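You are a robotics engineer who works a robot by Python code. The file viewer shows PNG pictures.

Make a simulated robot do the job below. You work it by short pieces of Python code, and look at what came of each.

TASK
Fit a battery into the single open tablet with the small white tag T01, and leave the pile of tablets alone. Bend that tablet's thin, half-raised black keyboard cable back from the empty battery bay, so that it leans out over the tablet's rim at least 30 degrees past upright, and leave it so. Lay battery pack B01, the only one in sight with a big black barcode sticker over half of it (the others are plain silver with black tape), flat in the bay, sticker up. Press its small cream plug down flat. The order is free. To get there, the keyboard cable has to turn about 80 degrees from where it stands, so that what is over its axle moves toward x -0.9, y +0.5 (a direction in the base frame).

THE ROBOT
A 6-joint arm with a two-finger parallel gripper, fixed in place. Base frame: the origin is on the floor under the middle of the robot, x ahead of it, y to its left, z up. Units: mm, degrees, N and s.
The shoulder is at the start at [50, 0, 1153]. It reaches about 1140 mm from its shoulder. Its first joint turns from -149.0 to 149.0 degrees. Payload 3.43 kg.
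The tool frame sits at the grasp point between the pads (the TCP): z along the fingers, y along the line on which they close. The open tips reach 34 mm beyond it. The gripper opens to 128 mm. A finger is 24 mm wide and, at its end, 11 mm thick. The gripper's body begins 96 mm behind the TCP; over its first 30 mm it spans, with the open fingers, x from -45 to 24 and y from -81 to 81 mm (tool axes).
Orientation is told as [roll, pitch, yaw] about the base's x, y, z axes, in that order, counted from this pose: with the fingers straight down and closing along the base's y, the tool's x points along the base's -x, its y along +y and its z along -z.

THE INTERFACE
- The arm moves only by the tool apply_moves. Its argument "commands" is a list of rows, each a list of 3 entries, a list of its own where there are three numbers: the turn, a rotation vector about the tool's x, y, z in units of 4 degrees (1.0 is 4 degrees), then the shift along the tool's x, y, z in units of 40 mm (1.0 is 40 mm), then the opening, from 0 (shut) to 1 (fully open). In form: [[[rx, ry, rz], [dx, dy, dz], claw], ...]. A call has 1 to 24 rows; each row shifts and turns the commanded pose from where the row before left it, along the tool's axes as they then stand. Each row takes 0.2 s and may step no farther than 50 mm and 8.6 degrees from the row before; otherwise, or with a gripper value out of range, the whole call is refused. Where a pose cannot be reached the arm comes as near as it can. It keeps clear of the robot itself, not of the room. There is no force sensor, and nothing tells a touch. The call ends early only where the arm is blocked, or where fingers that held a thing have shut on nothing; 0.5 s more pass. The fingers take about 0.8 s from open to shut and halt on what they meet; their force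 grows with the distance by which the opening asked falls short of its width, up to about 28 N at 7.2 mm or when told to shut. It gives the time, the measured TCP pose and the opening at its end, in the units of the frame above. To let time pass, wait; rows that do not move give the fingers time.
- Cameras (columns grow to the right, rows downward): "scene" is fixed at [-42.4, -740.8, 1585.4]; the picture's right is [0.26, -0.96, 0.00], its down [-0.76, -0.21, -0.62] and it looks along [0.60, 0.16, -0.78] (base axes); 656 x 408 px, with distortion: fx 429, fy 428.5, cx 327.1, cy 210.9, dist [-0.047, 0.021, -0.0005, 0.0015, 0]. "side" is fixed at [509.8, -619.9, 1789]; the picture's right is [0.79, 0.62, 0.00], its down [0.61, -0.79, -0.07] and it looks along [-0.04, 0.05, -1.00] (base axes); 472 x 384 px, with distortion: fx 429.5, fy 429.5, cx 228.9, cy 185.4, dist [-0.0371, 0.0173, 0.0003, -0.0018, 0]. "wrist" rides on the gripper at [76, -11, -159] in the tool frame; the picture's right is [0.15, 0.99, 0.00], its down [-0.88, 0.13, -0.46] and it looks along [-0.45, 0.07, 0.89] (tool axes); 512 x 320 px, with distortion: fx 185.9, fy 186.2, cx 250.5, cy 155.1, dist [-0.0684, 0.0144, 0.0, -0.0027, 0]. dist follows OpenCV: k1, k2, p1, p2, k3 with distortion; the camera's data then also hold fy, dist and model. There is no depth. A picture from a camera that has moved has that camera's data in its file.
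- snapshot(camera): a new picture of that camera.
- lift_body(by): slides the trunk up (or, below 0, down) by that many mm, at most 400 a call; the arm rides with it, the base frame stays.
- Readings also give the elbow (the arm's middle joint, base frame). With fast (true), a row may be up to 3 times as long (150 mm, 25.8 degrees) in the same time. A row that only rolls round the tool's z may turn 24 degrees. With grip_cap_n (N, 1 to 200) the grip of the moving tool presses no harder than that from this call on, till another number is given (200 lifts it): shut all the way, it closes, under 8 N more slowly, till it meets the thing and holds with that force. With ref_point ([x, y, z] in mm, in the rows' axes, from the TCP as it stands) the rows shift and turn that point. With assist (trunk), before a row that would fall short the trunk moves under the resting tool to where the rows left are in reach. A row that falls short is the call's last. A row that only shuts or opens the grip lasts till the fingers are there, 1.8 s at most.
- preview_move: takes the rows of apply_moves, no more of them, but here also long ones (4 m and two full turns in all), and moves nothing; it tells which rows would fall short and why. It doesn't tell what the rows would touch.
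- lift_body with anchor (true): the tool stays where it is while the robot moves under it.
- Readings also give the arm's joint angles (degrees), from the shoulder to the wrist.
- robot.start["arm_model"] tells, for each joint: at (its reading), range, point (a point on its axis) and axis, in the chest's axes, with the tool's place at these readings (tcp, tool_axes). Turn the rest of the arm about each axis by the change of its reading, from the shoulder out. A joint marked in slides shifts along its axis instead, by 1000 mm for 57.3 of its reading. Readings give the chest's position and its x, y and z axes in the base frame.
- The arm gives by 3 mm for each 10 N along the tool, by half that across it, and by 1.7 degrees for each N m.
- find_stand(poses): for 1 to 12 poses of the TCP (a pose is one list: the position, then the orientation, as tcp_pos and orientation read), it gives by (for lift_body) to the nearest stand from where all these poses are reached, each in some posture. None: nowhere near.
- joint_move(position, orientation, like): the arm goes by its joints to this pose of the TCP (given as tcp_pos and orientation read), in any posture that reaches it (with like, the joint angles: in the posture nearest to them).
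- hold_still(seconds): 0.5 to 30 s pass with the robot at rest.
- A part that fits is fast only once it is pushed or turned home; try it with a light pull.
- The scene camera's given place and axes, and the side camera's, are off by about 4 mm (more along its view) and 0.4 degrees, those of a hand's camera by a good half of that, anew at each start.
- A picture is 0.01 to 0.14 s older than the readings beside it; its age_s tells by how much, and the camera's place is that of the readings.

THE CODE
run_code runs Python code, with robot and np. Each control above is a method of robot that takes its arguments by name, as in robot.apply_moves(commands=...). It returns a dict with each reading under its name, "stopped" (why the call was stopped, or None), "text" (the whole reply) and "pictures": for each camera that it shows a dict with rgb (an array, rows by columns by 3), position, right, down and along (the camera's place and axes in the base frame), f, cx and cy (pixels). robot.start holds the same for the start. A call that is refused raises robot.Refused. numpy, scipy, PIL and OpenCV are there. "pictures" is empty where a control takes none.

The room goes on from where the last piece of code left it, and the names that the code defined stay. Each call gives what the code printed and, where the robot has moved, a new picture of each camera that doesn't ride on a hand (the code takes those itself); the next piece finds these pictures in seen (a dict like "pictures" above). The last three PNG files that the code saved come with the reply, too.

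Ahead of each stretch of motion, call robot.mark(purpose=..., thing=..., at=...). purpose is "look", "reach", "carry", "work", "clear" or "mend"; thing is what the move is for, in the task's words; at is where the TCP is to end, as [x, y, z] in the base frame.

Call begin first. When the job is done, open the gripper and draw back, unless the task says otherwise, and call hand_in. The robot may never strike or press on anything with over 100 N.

Request:
begin()

```text
The code runs in /workdir/runs/start0.
clock: 0.0
tcp_pos: [105.3, -584.0, 1033.9]
orientation: [0.0, 0.0, 0.0]
gripper_width: 128.1
joint angles: [84.5, 102.2, 0.0, 4.6, 0.0, -102.2, -84.5]
elbow: [98.9, -484.8, 1259.4]
trunk travel left (down, up): [-628.0, 82.0]
chest position: [-0.3, 0.7, 1153.4]
chest axes: [[1.0, 0.0002, 0.0002], [-0.0002, 1.0, 0.0], [-0.0002, 0.0, 1.0]]
at 0 s; pictures: scene, side
```

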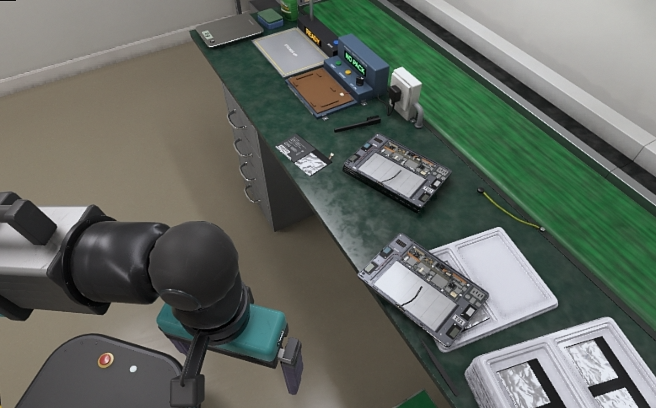

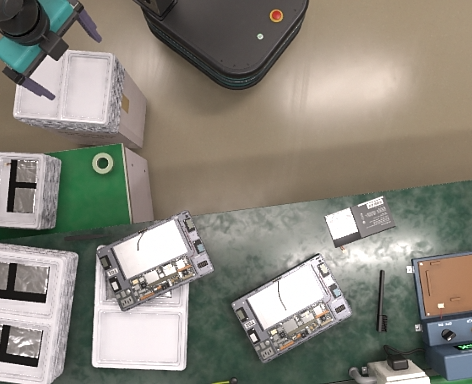

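```python
from PIL import Image
import cv2, json
s=robot.start
print({k:v for k,v in s.items() if k not in('pictures',)})
for k,p in s['pictures'].items():
    print(k,{a:b for a,b in p.items() if a!='rgb'})
def crop(p,box,sc,name):
    im=Image.fromarray(p['rgb']).crop(box); im=im.resize((int(im.width*sc),int(im.height*sc)),Image.BICUBIC); im.save(name)
S0=s['pictures']
crop(S0['side'],(210,180,420,380),5,'a.png')
crop(S0['scene'],(260,110,470,230),6,'b.png')
crop(S0['side'],(80,190,240,330),6,'c.png')
```

```text
{'stopped': None, 'text': 'clock: 0.0\ntcp_pos: [105.3, -584.0, 1033.9]\norientation: [0.0, 0.0, 0.0]\ngripper_width: 128.1\njoint angles: [84.5, 102.2, 0.0, 4.6, 0.0, -102.2, -84.5]\nelbow: [98.9, -484.8, 1259.4]\ntrunk travel left (down, up): [-628.0, 82.0]\nchest position: [-0.3, 0.7, 1153.4]\nchest axes: [[1.0, 0.0002, 0.0002], [-0.0002, 1.0, 0.0], [-0.0002, 0.0, 1.0]]', 'clock': 0.0, 'tcp_pos': [105.3, -584.0, 1033.9], 'orientation': [0.0, 0.0, 0.0], 'gripper_width': 128.1, 'joint angles': [84.5, 102.2, 0.0, 4.6, 0.0, -102.2, -84.5], 'elbow': [98.9, -484.8, 1259.4], 'trunk travel left (down, up)': [-628.0, 82.0], 'chest position': [-0.3, 0.7, 1153.4], 'chest axes': [[1.0, 0.0002, 0.0002], [-0.0002, 1.0, 0.0], [-0.0002, 0.0, 1.0]], 'arm_model': {'at': [84.52, 102.17, 0.0, 4.58, 0.0, -102.16, -84.53], 'range': [[-147.0, 147.0], [38.0, 138.0], [0.0, 0.0], [0.0, 22.0], [-164.0, 164.0], [-115.0, 115.0], [-172.0, 172.0]], 'point': [[50.2, 0.0, -129.9], [50.2, 0.0, 0.1], [87.6, -389.2, 84.4], [96.9, -486.5, 105.5], [96.9, -486.5, 105.5], [106.3, -583.8, 126.6], [106.2, -583.8, 61.6]], 'axis': [[-0.0002, 0.0, -1.0], [-0.9954, -0.0955, 0.0002], [0.0, 0.0, 0.0], [0.0934, -0.9731, 0.2108], [0.0934, -0.9731, 0.2108], [-0.9954, -0.0954, 0.0003], [-0.0003, -0.0001, -1.0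]], 'slides': [False, False, False, True, False, False, False], 'tcp': [106.2, -583.8, -119.4], 'tool_axes': [[-1.0, -0.0001, 0.0003], [-0.0001, 1.0, -0.0001], [-0.0003, -0.0001, -1.0]]}}
scene {'position': array([ -42.4, -740.8, 1585.4]), 'right': array([ 0.2636, -0.9646,  0.    ]), 'down': array([-0.7565, -0.2067, -0.6205]), 'along': array([ 0.5986,  0.1636, -0.7842]), 'f': 429.0, 'cx': 327.1, 'cy': 210.9, 'fy': 428.5, 'dist': array([-0.047 ,  0.021 , -0.0005,  0.0015,  0.    ]), 'model': 'radial', 'age_s': 0.045}
wrist {'position': array([  29.1, -596.7, 1193.7]), 'right': array([-1.458e-01,  9.894e-01,  4.000e-04]), 'down': array([0.8797, 0.1294, 0.4575]), 'along': array([ 0.4526,  0.0671, -0.8892]), 'f': 185.9, 'cx': 250.5, 'cy': 155.1, 'fy': 186.2, 'dist': array([-0.0684,  0.0144,  0.    , -0.0027,  0.    ]), 'model': 'radial', 'age_s': 0.04}
side {'position': array([ 509.8, -619.9, 1789. ]), 'right': array([0.7882, 0.6154, 0.    ]), 'down': array([ 0.614 , -0.7864, -0.0679]), 'along': array([-0.0418,  0.0535, -0.9977]), 'f': 429.5, 'cx': 228.9, 'cy': 185.4, 'fy': 429.5, 'dist': array([-0.0371,  0.0173,  0.0003, -0.0018,  0.    ]), 'model': 'radial', 'age_s': 0.018}
at 0 s; pictures: a.png, b.png, c.png
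```

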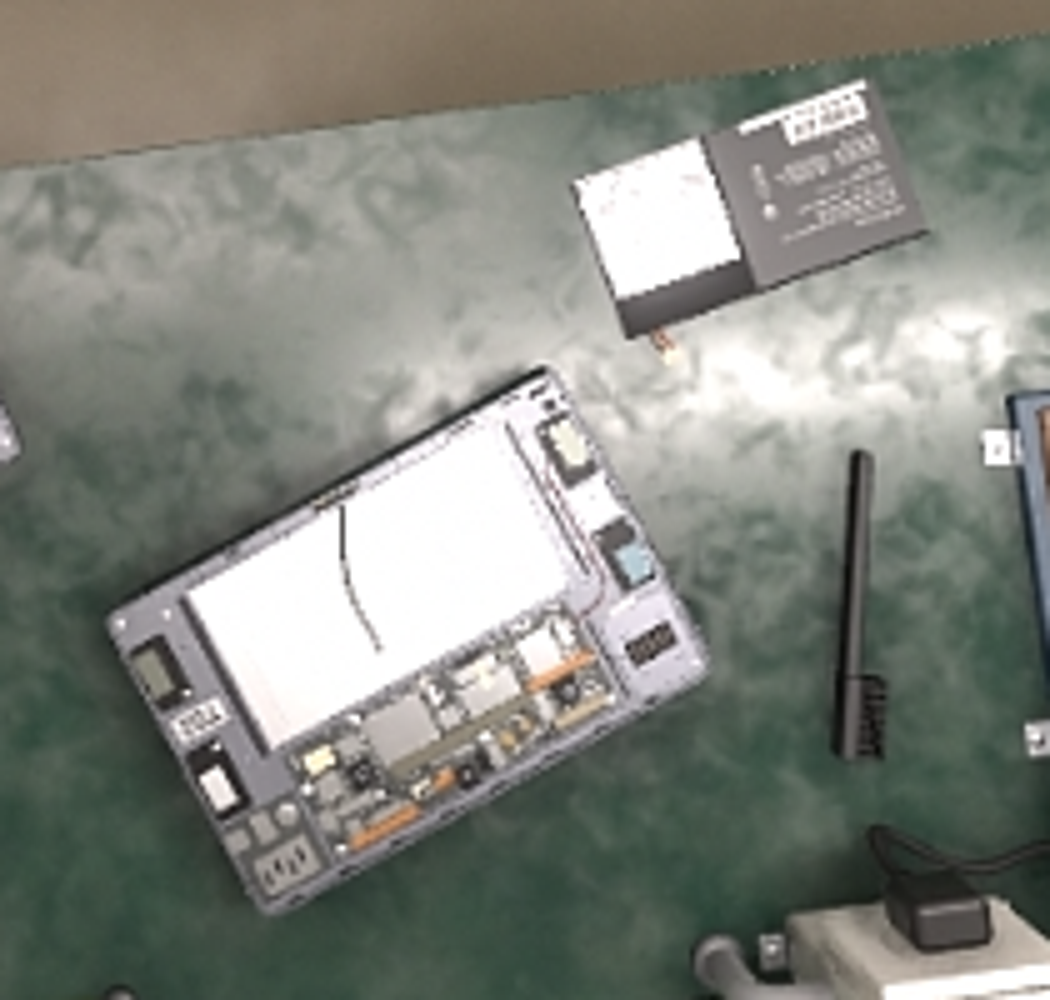

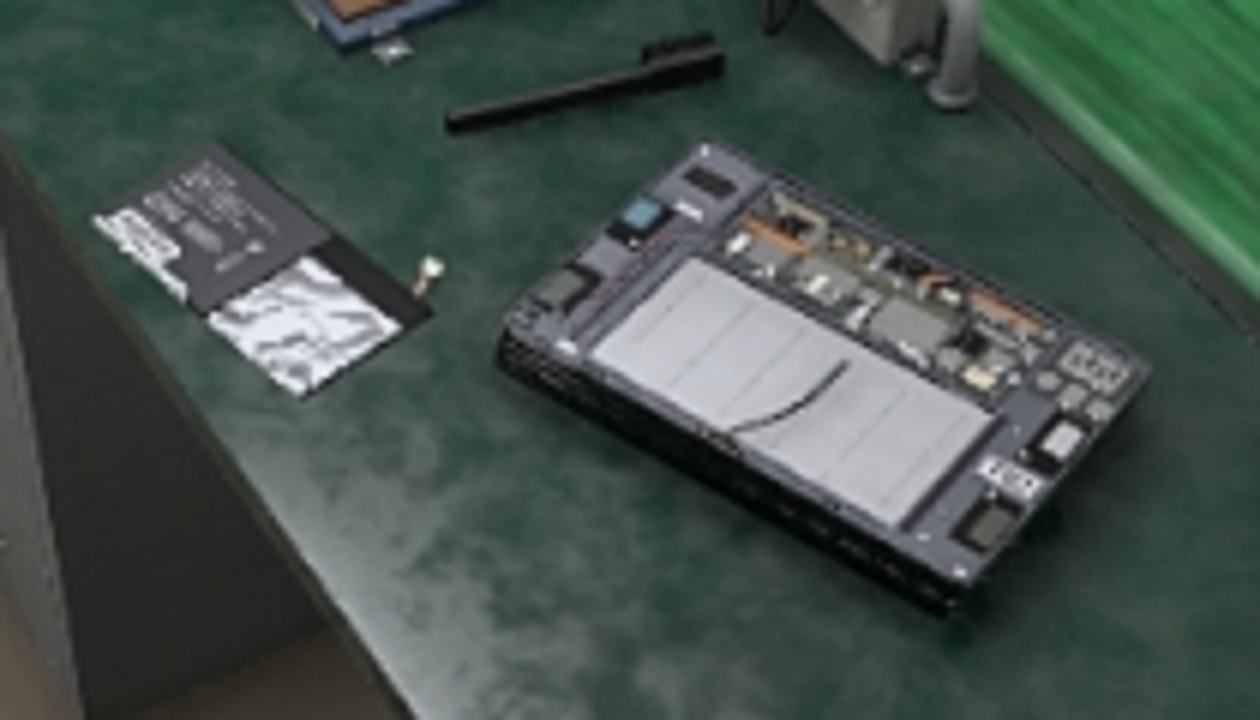

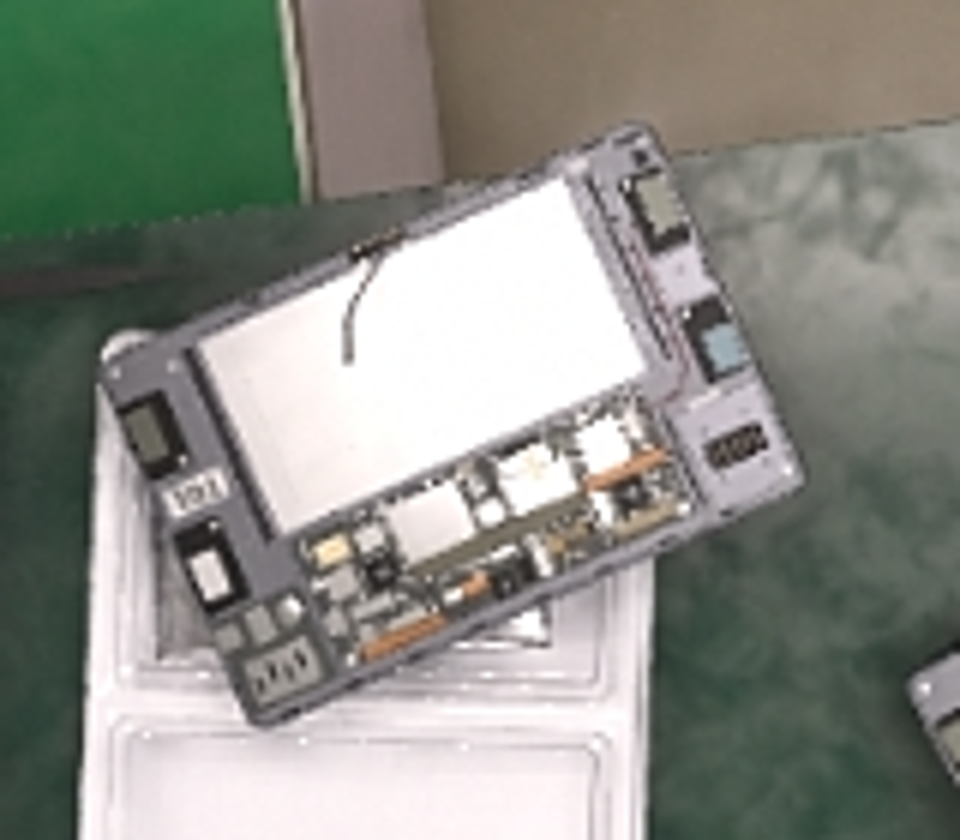

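```python
crop(S0['scene'],(345,220,505,360),7,'a.png')
crop(S0['side'],(90,205,220,320),9,'b.png')
Image.fromarray(S0['wrist']['rgb']).resize((1024,640),Image.BICUBIC).save('c.png')
def Kof(p): return np.array([[p['f'],0,p['cx']],[0,p.get('fy',p['f']),p['cy']],[0,0,1.]])
def Rof(p):
    R=np.array([p['right'],p['down'],p['along']],float); u,_,v=np.linalg.svd(R); return u@v
def ray(p,uv):
    n=cv2.undistortPointsIter(np.array([[uv]],float),Kof(p),np.array(p['dist'],float),None,None,(3,100,1e-10))[0,0]
    d=Rof(p).T@np.array([n[0],n[1],1]); return np.array(p['position'],float),d/np.linalg.norm(d)
def proj(p,X):
    X=np.atleast_2d(np.array(X,float)); c=(X-p['position'])@Rof(p).T
    return cv2.projectPoints(c,np.zeros(3),np.zeros(3),Kof(p),np.array(p['dist'],float))[0][:,0]
def onz(p,uv,z):
    o,d=ray(p,uv); return o+d*(z-o[2])/d[2]
def tri(obs):
    A=np.zeros((3,3));b=np.zeros(3)
    for p,uv in obs:
        o,d=ray(p,uv);M=np.eye(3)-np.outer(d,d);A+=M;b+=M@o
    X=np.linalg.solve(A,b)
    return X,[np.round(proj(p,X)[0]-uv,1) for p,uv in obs]
def un(box,sc,xy): return (box[0]+(xy[0]+.5)/sc-.5, box[1]+(xy[1]+.5)/sc-.5)
np.set_printoptions(precision=2,suppress=True,linewidth=160)
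```

```text
at 0 s; pictures: a.png, b.png, c.png
```

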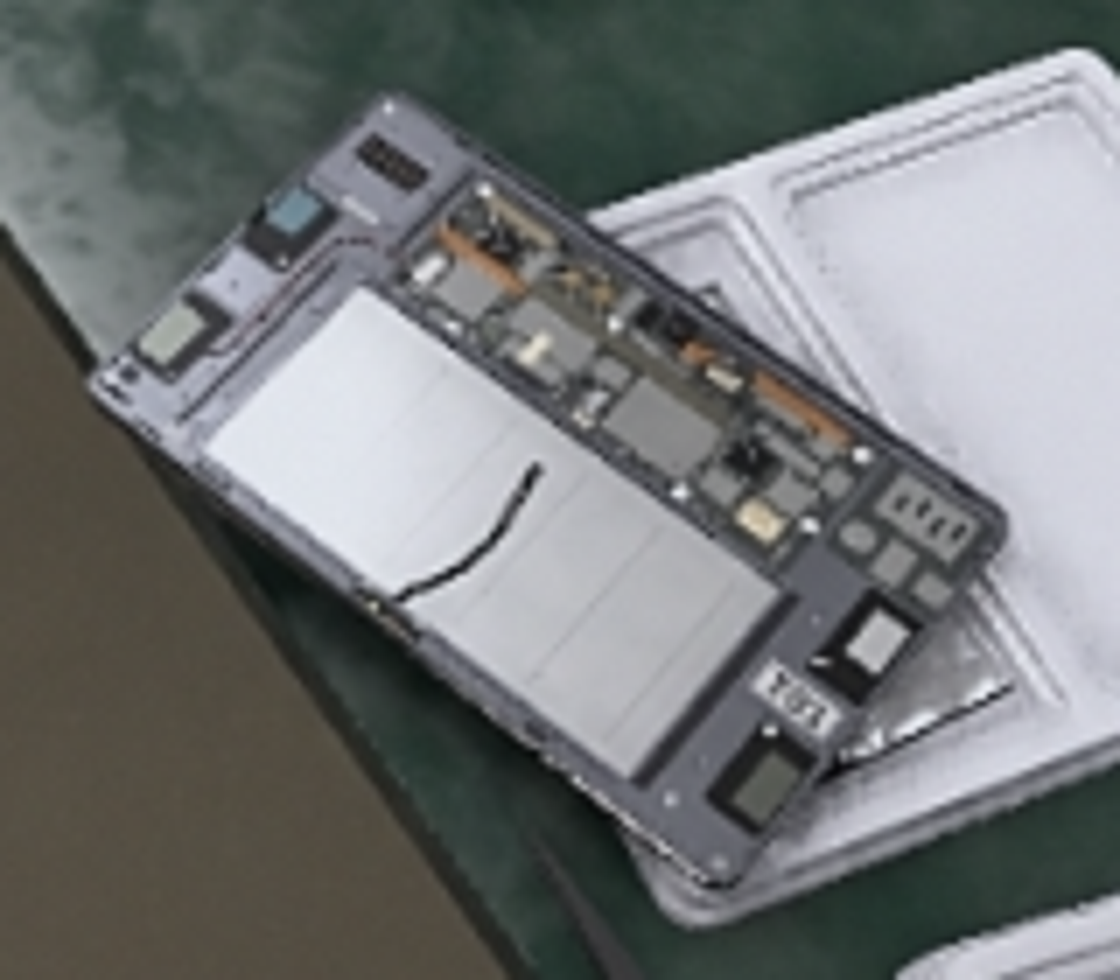

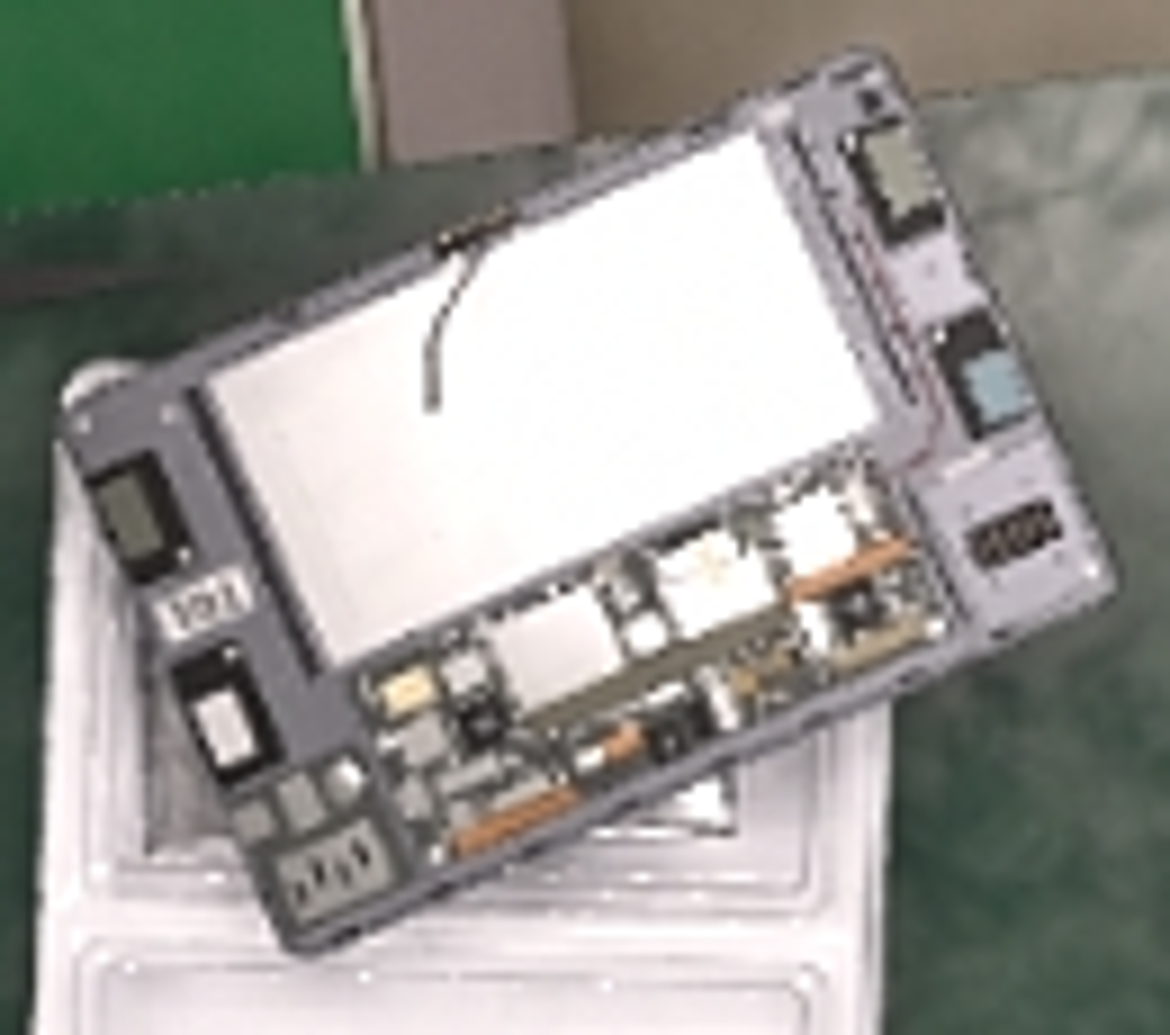

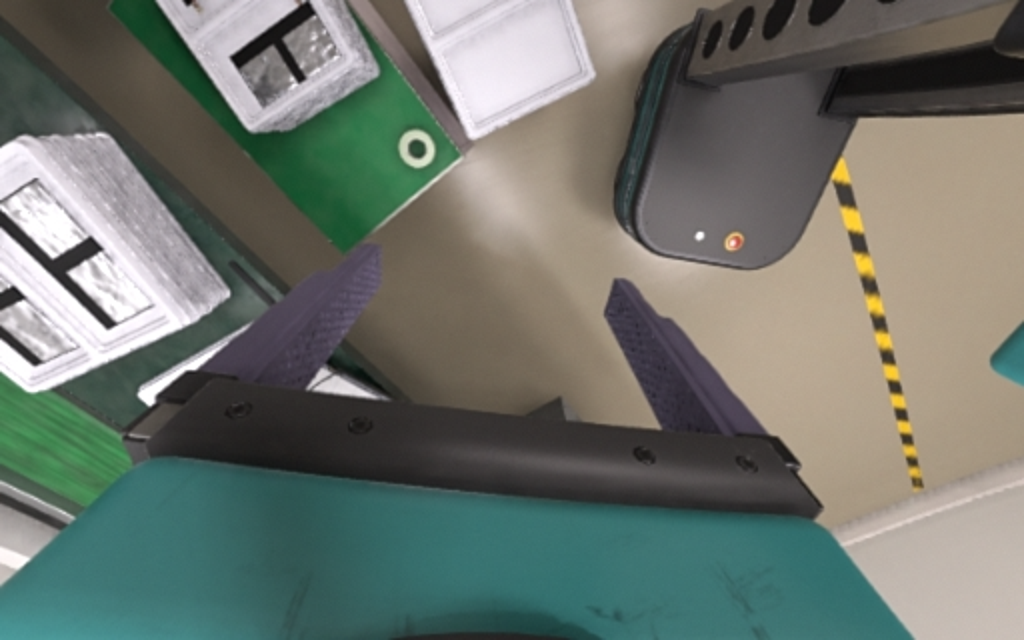

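```python
sc,sd=S0['scene'],S0['side']
A=((345,220),7);B=((90,205),9)
pts={'bayNL':((200,449),(757,128)),'bayFL':((361,286),(880,418)),'bayFR':((779,592),(332,668)),'bayNR':((628,781),(207,380)),
'cabtip':((538,466),(432,411)),'cabroot':((395,600),(478,252)),'scrFL':((388,107),(1093,571)),'scrNR':((718,862),(84,421)),'scr2':((670,798),(169,411)),
'tag':((797,700),(203,603)),'yel':((760,518),(408,690)),'cream':((535,349),(712,566)),'blue':((295,211),(999,386)),'chip':((392,163),(1014,533)),'scr3':((862,454),(437,853)),'spk':((878,641),(225,725))}
P={}
for k,(a,b) in pts.items():
    X,r=tri([(sc,un(*A,a)),(sd,un(*B,b))]);P[k]=X;print(k,X,r)
A=((260,110),6);B=((210,180),5)
pts={'b1':((92,218),(866,80)),'b2':((218,141),(929,232)),'b3':((435,316),(628,339)),'b4':((303,398),(572,184)),'plug':((431,266),(672,355)),'lead':((418,296),(658,332)),
 'pileFL':((705,150),(696,662)),'pileNR':((960,571),(121,624))}
for k,(a,b) in pts.items():
    X,r=tri([(sc,un(*A,a)),(sd,un(*B,b))]);P[k]=X;print(k,X,r)
crop(sc,(268,125,343,185),14,'a.png')
crop(sd,(318,188,404,262),12,'b.png')
```

```text
bayNL [ 413.58 -713.14  768.93] [array([-2.4, -0.1]), array([-1. ,  1.9])]
bayFL [ 485.84 -751.92  766.91] [array([-1.8, -0. ]), array([-0.8,  1.5])]
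bayFR [ 412.82 -890.93  766.73] [array([-1.7, -0. ]), array([-0.8,  1.3])]
bayNR [ 340.43 -853.05  769.39] [array([-2.2, -0.1]), array([-1. ,  1.6])]
cabtip [ 399.1  -809.87  830.38] [array([-1.6, -0. ]), array([-0.8,  1.3])]
cabroot [ 376.37 -780.75  775.06] [array([-1.4, -0.1]), array([-0.6,  1.1])]
scrFL [ 554.38 -748.58  770.85] [array([-1.9, -0. ]), array([-0.9,  1.6])]
scrNR [ 322.01 -880.32  771.8 ] [array([-2. , -0.1]), array([-0.9,  1.4])]
scr2 [ 337.82 -865.1   770.71] [array([-2.2, -0.1]), array([-1. ,  1.5])]
tag [ 376.32 -897.52  772.54] [array([-1.9, -0.1]), array([-0.9,  1.4])]
yel [ 432.57 -881.86  772.65] [array([-1.8, -0. ]), array([-0.9,  1.4])]
cream [ 475.06 -808.53  770.24] [array([-1.8, -0. ]), array([-0.9,  1.4])]
blue [ 505.41 -726.08  771.33] [array([-2. , -0.1]), array([-0.9,  1.7])]
chip [ 532.02 -753.46  771.53] [array([-1.9, -0. ]), array([-0.9,  1.6])]
scr3 [ 464.55 -910.81  769.48] [array([-1.8, -0. ]), array([-0.9,  1.4])]
spk [ 400.67 -918.56  773.26] [array([-2., -0.]), array([-1. ,  1.5])]
b1 [ 776.79 -359.49  755.5 ] [array([-1.8, -0.2]), array([-0.9,  1.9])]
b2 [ 845.46 -399.13  753.58] [array([-1.8, -0.2]), array([-0.9,  2. ])]
b3 [ 761.58 -529.66  749.86] [array([-1.9, -0.1]), array([-1.,  2.])]
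b4 [ 694.59 -487.25  752.69] [array([-2. , -0.2]), array([-0.9,  2. ])]
plug [ 779.56 -523.43  762.91] [array([-1.7, -0.1]), array([-0.9,  1.8])]
lead [ 770.87 -518.64  750.95] [array([-2.1, -0.2]), array([-1. ,  2.2])]
pileFL [ 869.38 -631.14  780.79] [array([-1.7, -0. ]), array([-0.9,  1.9])]
pileNR [ 647.02 -780.13  781.93] [array([-1.6,  0. ]), array([-0.8,  1.5])]
at 0 s; pictures: a.png, b.png
```

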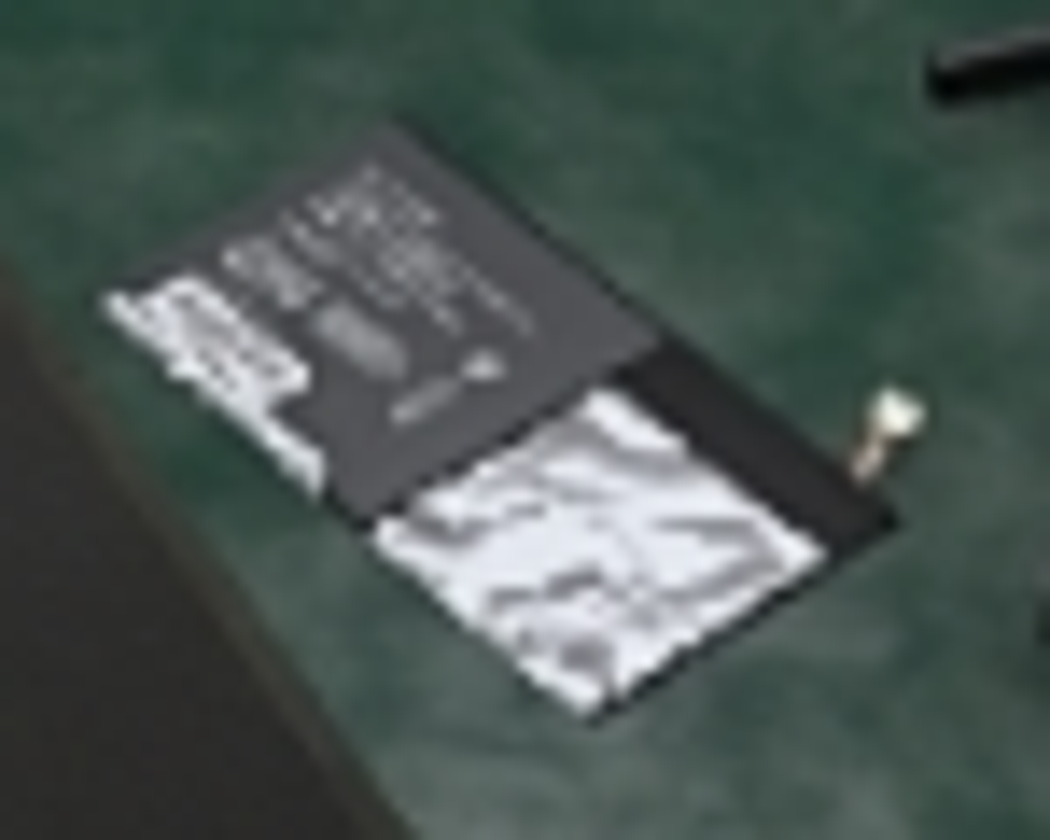

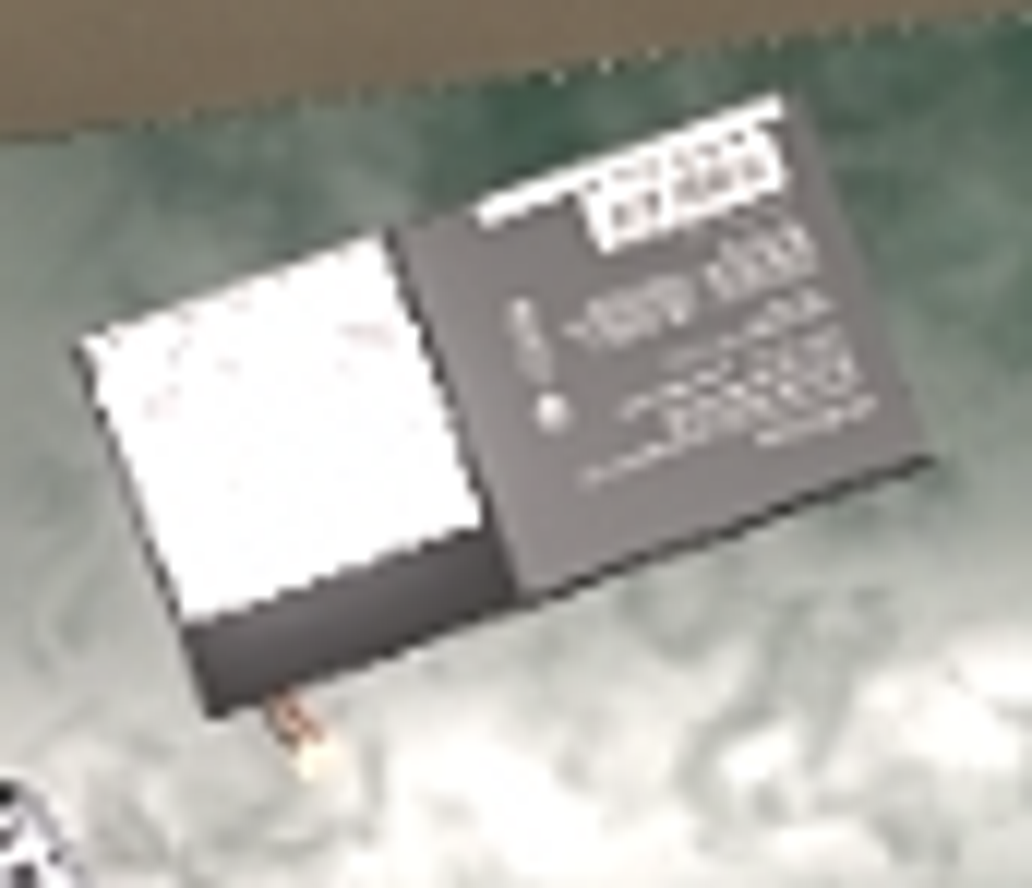

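```python
from scipy.spatial.transform import Rotation as Rot, Slerp
from scipy.interpolate import PchipInterpolator, CubicSpline
R0=np.diag([-1.,1,-1])
def Rori(o): return Rot.from_euler('xyz',o,degrees=True).as_matrix()@R0
def oriR(R): return Rot.from_matrix(R@R0).as_euler('xyz',degrees=True)
cmd={'p':np.array(s['tcp_pos'],float),'R':Rori(s['orientation']),'g':1.0}
def rows_from(poses):
    p,R=cmd['p'],cmd['R'];rows=[]
    for q,Q,g in poses:
        rows.append([(Rot.from_matrix(R.T@Q).as_rotvec(degrees=True)/4).tolist(),(R.T@(q-p)/40).tolist(),float(g)]);p,R=q,Q
    return rows
def path(wps,step=40,astep=7,nmin=2,ease=True):
    # wps: list of (pos,R,g); smooth curve through them
    Ps=np.array([cmd['p']]+[np.array(w[0],float) for w in wps]);Rs=Rot.from_matrix([cmd['R']]+[w[1] for w in wps]);G=[cmd['g']]+[w[2] for w in wps]
    d=[max(np.linalg.norm(Ps[i+1]-Ps[i])/step,np.degrees((Rs[i].inv()*Rs[i+1]).magnitude())/astep,1e-3) for i in range(len(wps))]
    t=np.r_[0,np.cumsum(d)];T=t[-1]
    f=PchipInterpolator(t,Ps);sl=Slerp(t,Rs)
    n=max(nmin,int(np.ceil(T+(1.6 if ease else 0))))
    w=np.ones(n)
    if ease and n>=3:
        w[0]=w[-1]=.4
        if n>=5: w[1]=w[-2]=.8
    ss=np.minimum(np.cumsum(w)/w.sum()*T,T)
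    return [(f(x),sl(x).as_matrix(),np.interp(x,t,G)) for x in ss]
log=[]
def go(poses,**kw):
    r=robot.apply_moves(commands=rows_from(poses),**kw)
    cmd['p'],cmd['R'],cmd['g']=np.array(poses[-1][0]),poses[-1][1],poses[-1][2]
    print('cmd',cmd['p'],oriR(cmd['R']),'| got',r['tcp_pos'],r['orientation'],r['gripper_width'],'stopped',r['stopped'],'t',r['clock'],r['joint angles'])
    log.append(r);return r
W=[]
def wsnap(name='w.png',scl=2.5):
    r=robot.snapshot(camera='wrist');p=r['pictures']['wrist'];p['tcp']=np.array(r.get('tcp_pos',log[-1]['tcp_pos']));p['ori']=r.get('orientation',log[-1]['orientation']);W.append(p)
    crop(p,(0,0,512,320),scl,name);return p
u=(P['bayNL']+P['bayFL']-P['bayNR']-P['bayFR']);u[2]=0;u/=np.linalg.norm(u);v=np.array([u[1],-u[0],0]);ez=np.array([0,0,1.])
yawT=np.degrees(np.arctan2(u[1],u[0]));print(u,v,yawT)
root=P['cabroot'].copy();root[2]=0
w1=root-85*v+965*ez
ps=path([(w1,Rori([0,0,52]),0.0)])
print(len(ps));print(robot.preview_move(commands=rows_from(ps))['text'],w1)
ps2=ps+[(root+58*v-15*u+845*ez,Rori([0,0,yawT]),0)]
print(robot.preview_move(commands=rows_from(ps2))['text'])
```

```text
[0.46 0.89 0.  ] [ 0.89 -0.46  0.  ] 62.34322378787515
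10
every row is in reach [ 301.08 -741.3   965.  ]
would fall short: row 11 (row 11: joint 3 at its end (1 is at the shoulder); short by 7.0 mm and 0.0 degrees; no clear posture reaches the last pose from here; it does with the tool turned by [-14.0, -27.0, 0.0] degrees about the base axes; with assist the robot looks for a place from which the rows are in reach)
at 0 s; pictures: scene, side
```

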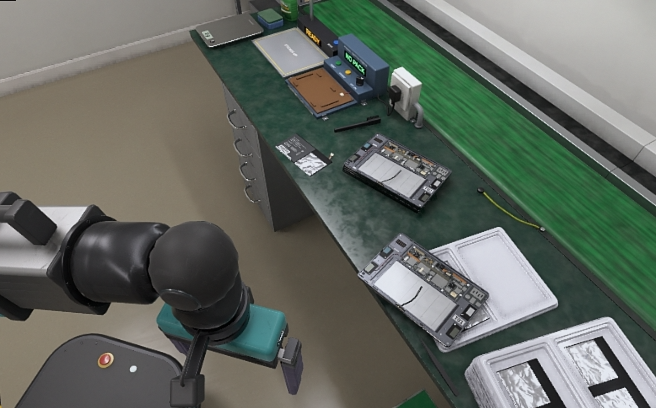

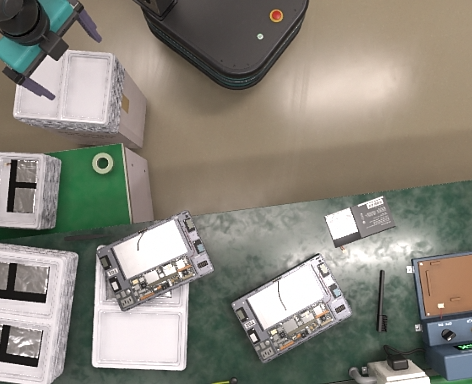

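```python
robot.mark(purpose='reach',thing='keyboard cable',at=(root+52*v-15*u+845*ez).tolist())
r=go(ps)
p=wsnap();print({k:x for k,x in p.items() if k!='rgb'})
for k in ['bayNL','bayFL','bayFR','bayNR','cabtip','cabroot']: print(k,proj(p,P[k]))
```

```text
cmd [ 301.08 -741.3   965.  ] [ 0.  0. 52.] | got [301.2, -740.8, 966.3] [0.3, -0.1, 52.1] 0.1 stopped None t 2.5 [71.2, 94.3, 0.0, 15.2, -0.2, -94.5, -123.3]
{'position': array([ 264.5, -808.7, 1125.6]), 'right': array([-0.87,  0.49,  0.  ]), 'down': array([0.44, 0.77, 0.46]), 'along': array([ 0.22,  0.4 , -0.89]), 'f': 185.9, 'cx': 250.5, 'cy': 155.1, 'fy': 186.2, 'dist': array([-0.07,  0.01,  0.  , -0.  ,  0.  ]), 'model': 'radial', 'age_s': 0.037, 'tcp': array([ 301.2, -740.8,  966.3]), 'ori': [0.3, -0.1, 52.1]}
bayNL [[210.14 143.86]]
bayFL [[171.98 144.34]]
bayFR [[153.63  63.15]]
bayNR [[198.84  60.62]]
cabtip [[175.56 106.81]]
cabroot [[205.22 107.59]]
at 2 s; pictures: scene, side, w.png
```

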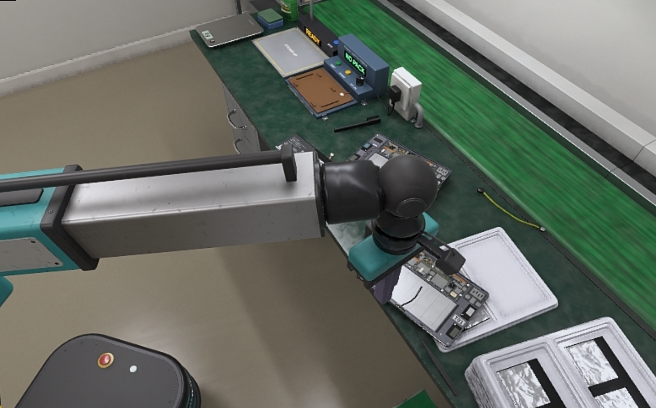

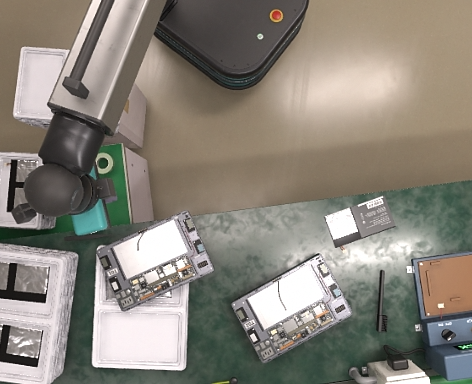

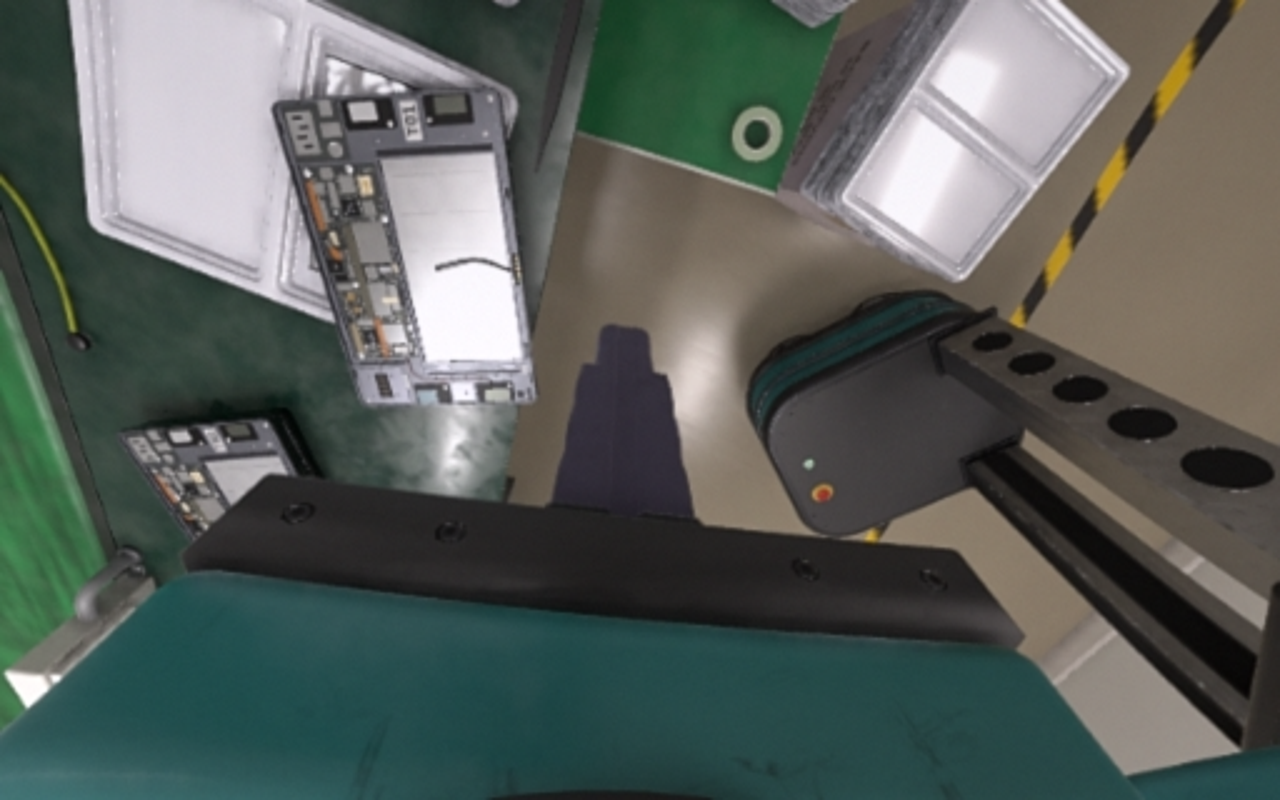

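```python
S1=seen
crop(W[0],(100,25,230,170),7,'a.png')
crop(W[0],(205,115,295,215),9,'b.png')
crop(S0['scene'],(140,290,320,408),6,'c.png')
p=W[0];Rt=Rori(p['ori'])
print('cam in tool',Rt.T@(p['position']-p['tcp']));print(np.array2string(Rof(p)@Rt,precision=4))
for q in [(12,11,34),(12,-11,34),(-12,11,34),(8,0,34),(12,0,0)]:
    print(q,(proj(p,p['tcp']+Rt@q)-(205,115)+.5)*9)
```

```text
cam in tool [  75.84  -11.92 -159.5 ]
[[ 0.1483  0.9889  0.0009]
 [-0.881   0.1326 -0.4542]
 [-0.4493  0.0666  0.8909]]
(12, 11, 34) [[524.1  129.23]]
(12, -11, 34) [[344.25 103.15]]
(-12, 11, 34) [[490.89 306.79]]
(8, 0, 34) [[429.52 147.26]]
(12, 0, 0) [[437.96 222.65]]
at 2 s; pictures: a.png, b.png, c.png
```

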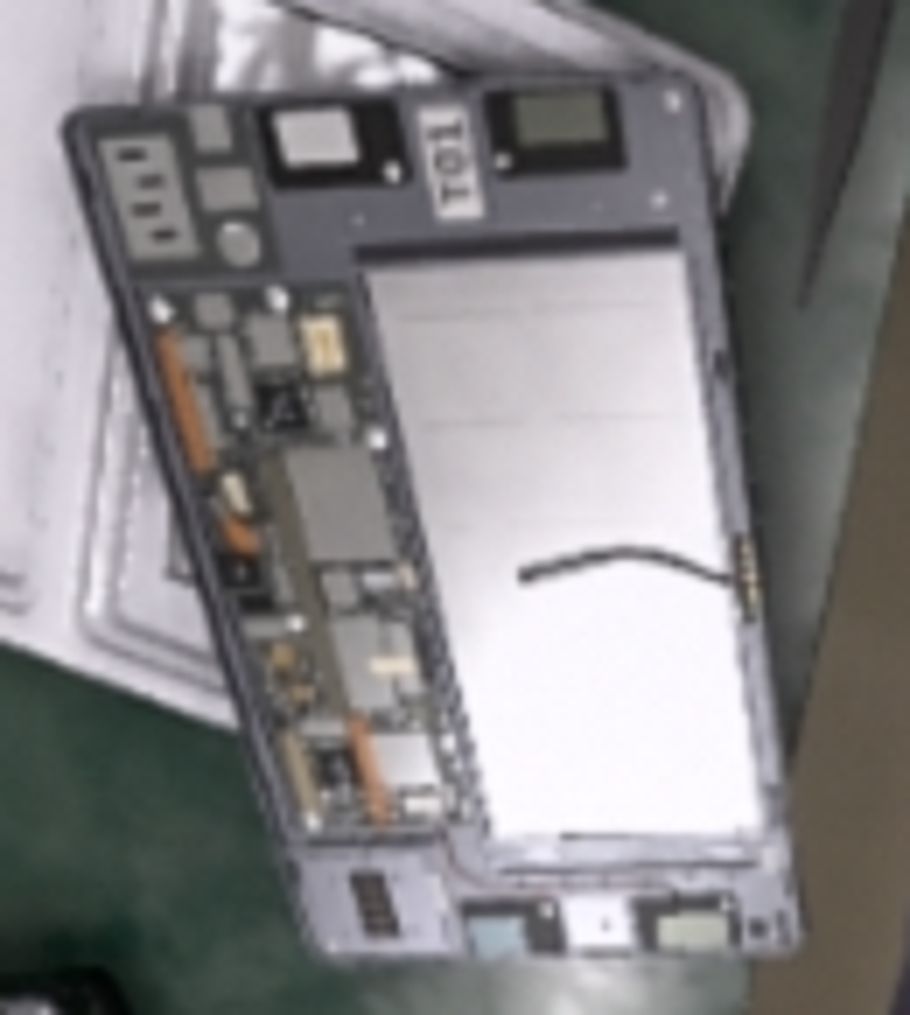

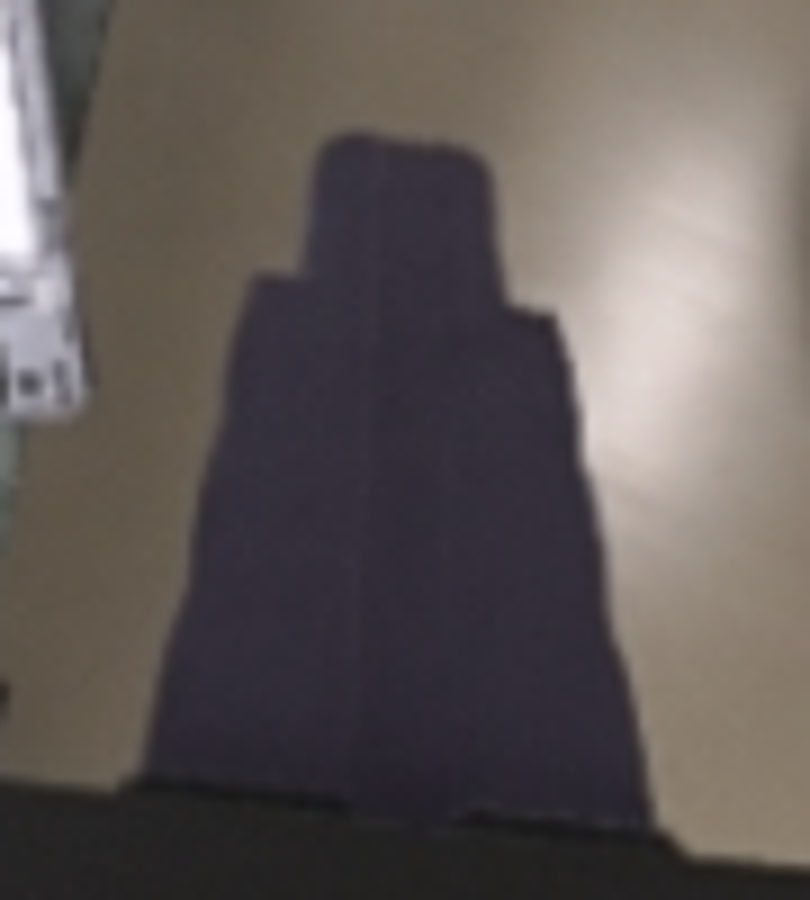

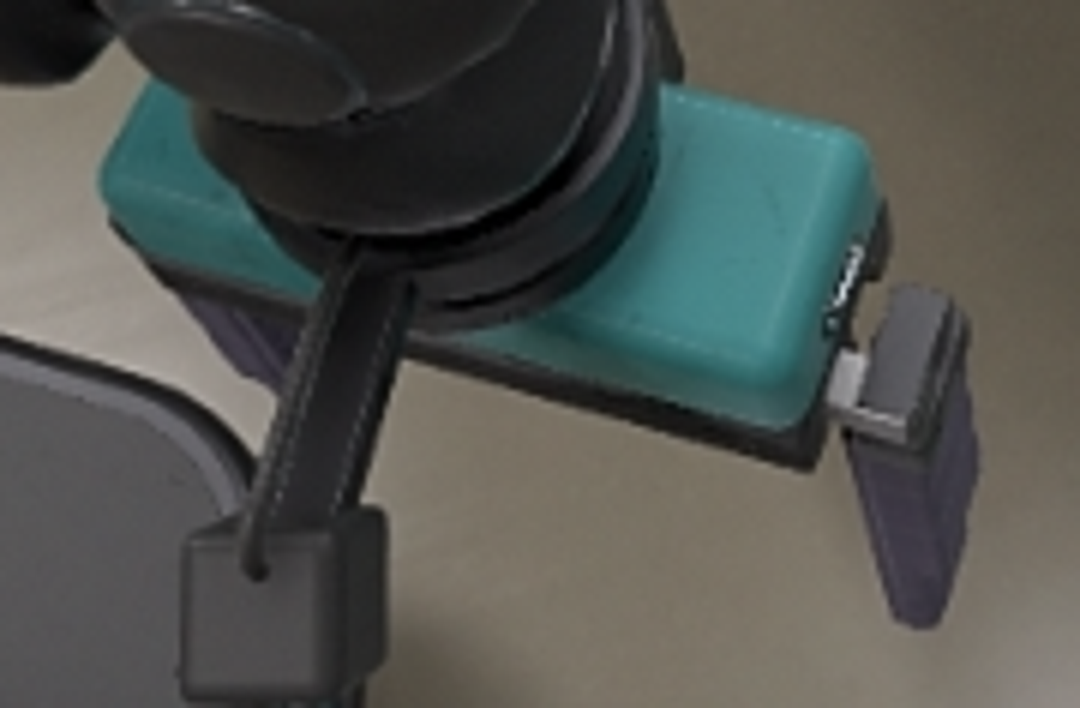

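```python
W0=S0['wrist'];W0['tcp']=np.array(s['tcp_pos']);W0['ori']=s['orientation']
crop(W0,(50,100,250,260),6,'a.png')
crop(W0,(260,110,430,270),6,'b.png')
crop(S1['scene'],(340,215,480,345),8,'c.png')
```

```text
at 2 s; pictures: a.png, b.png, c.png
```

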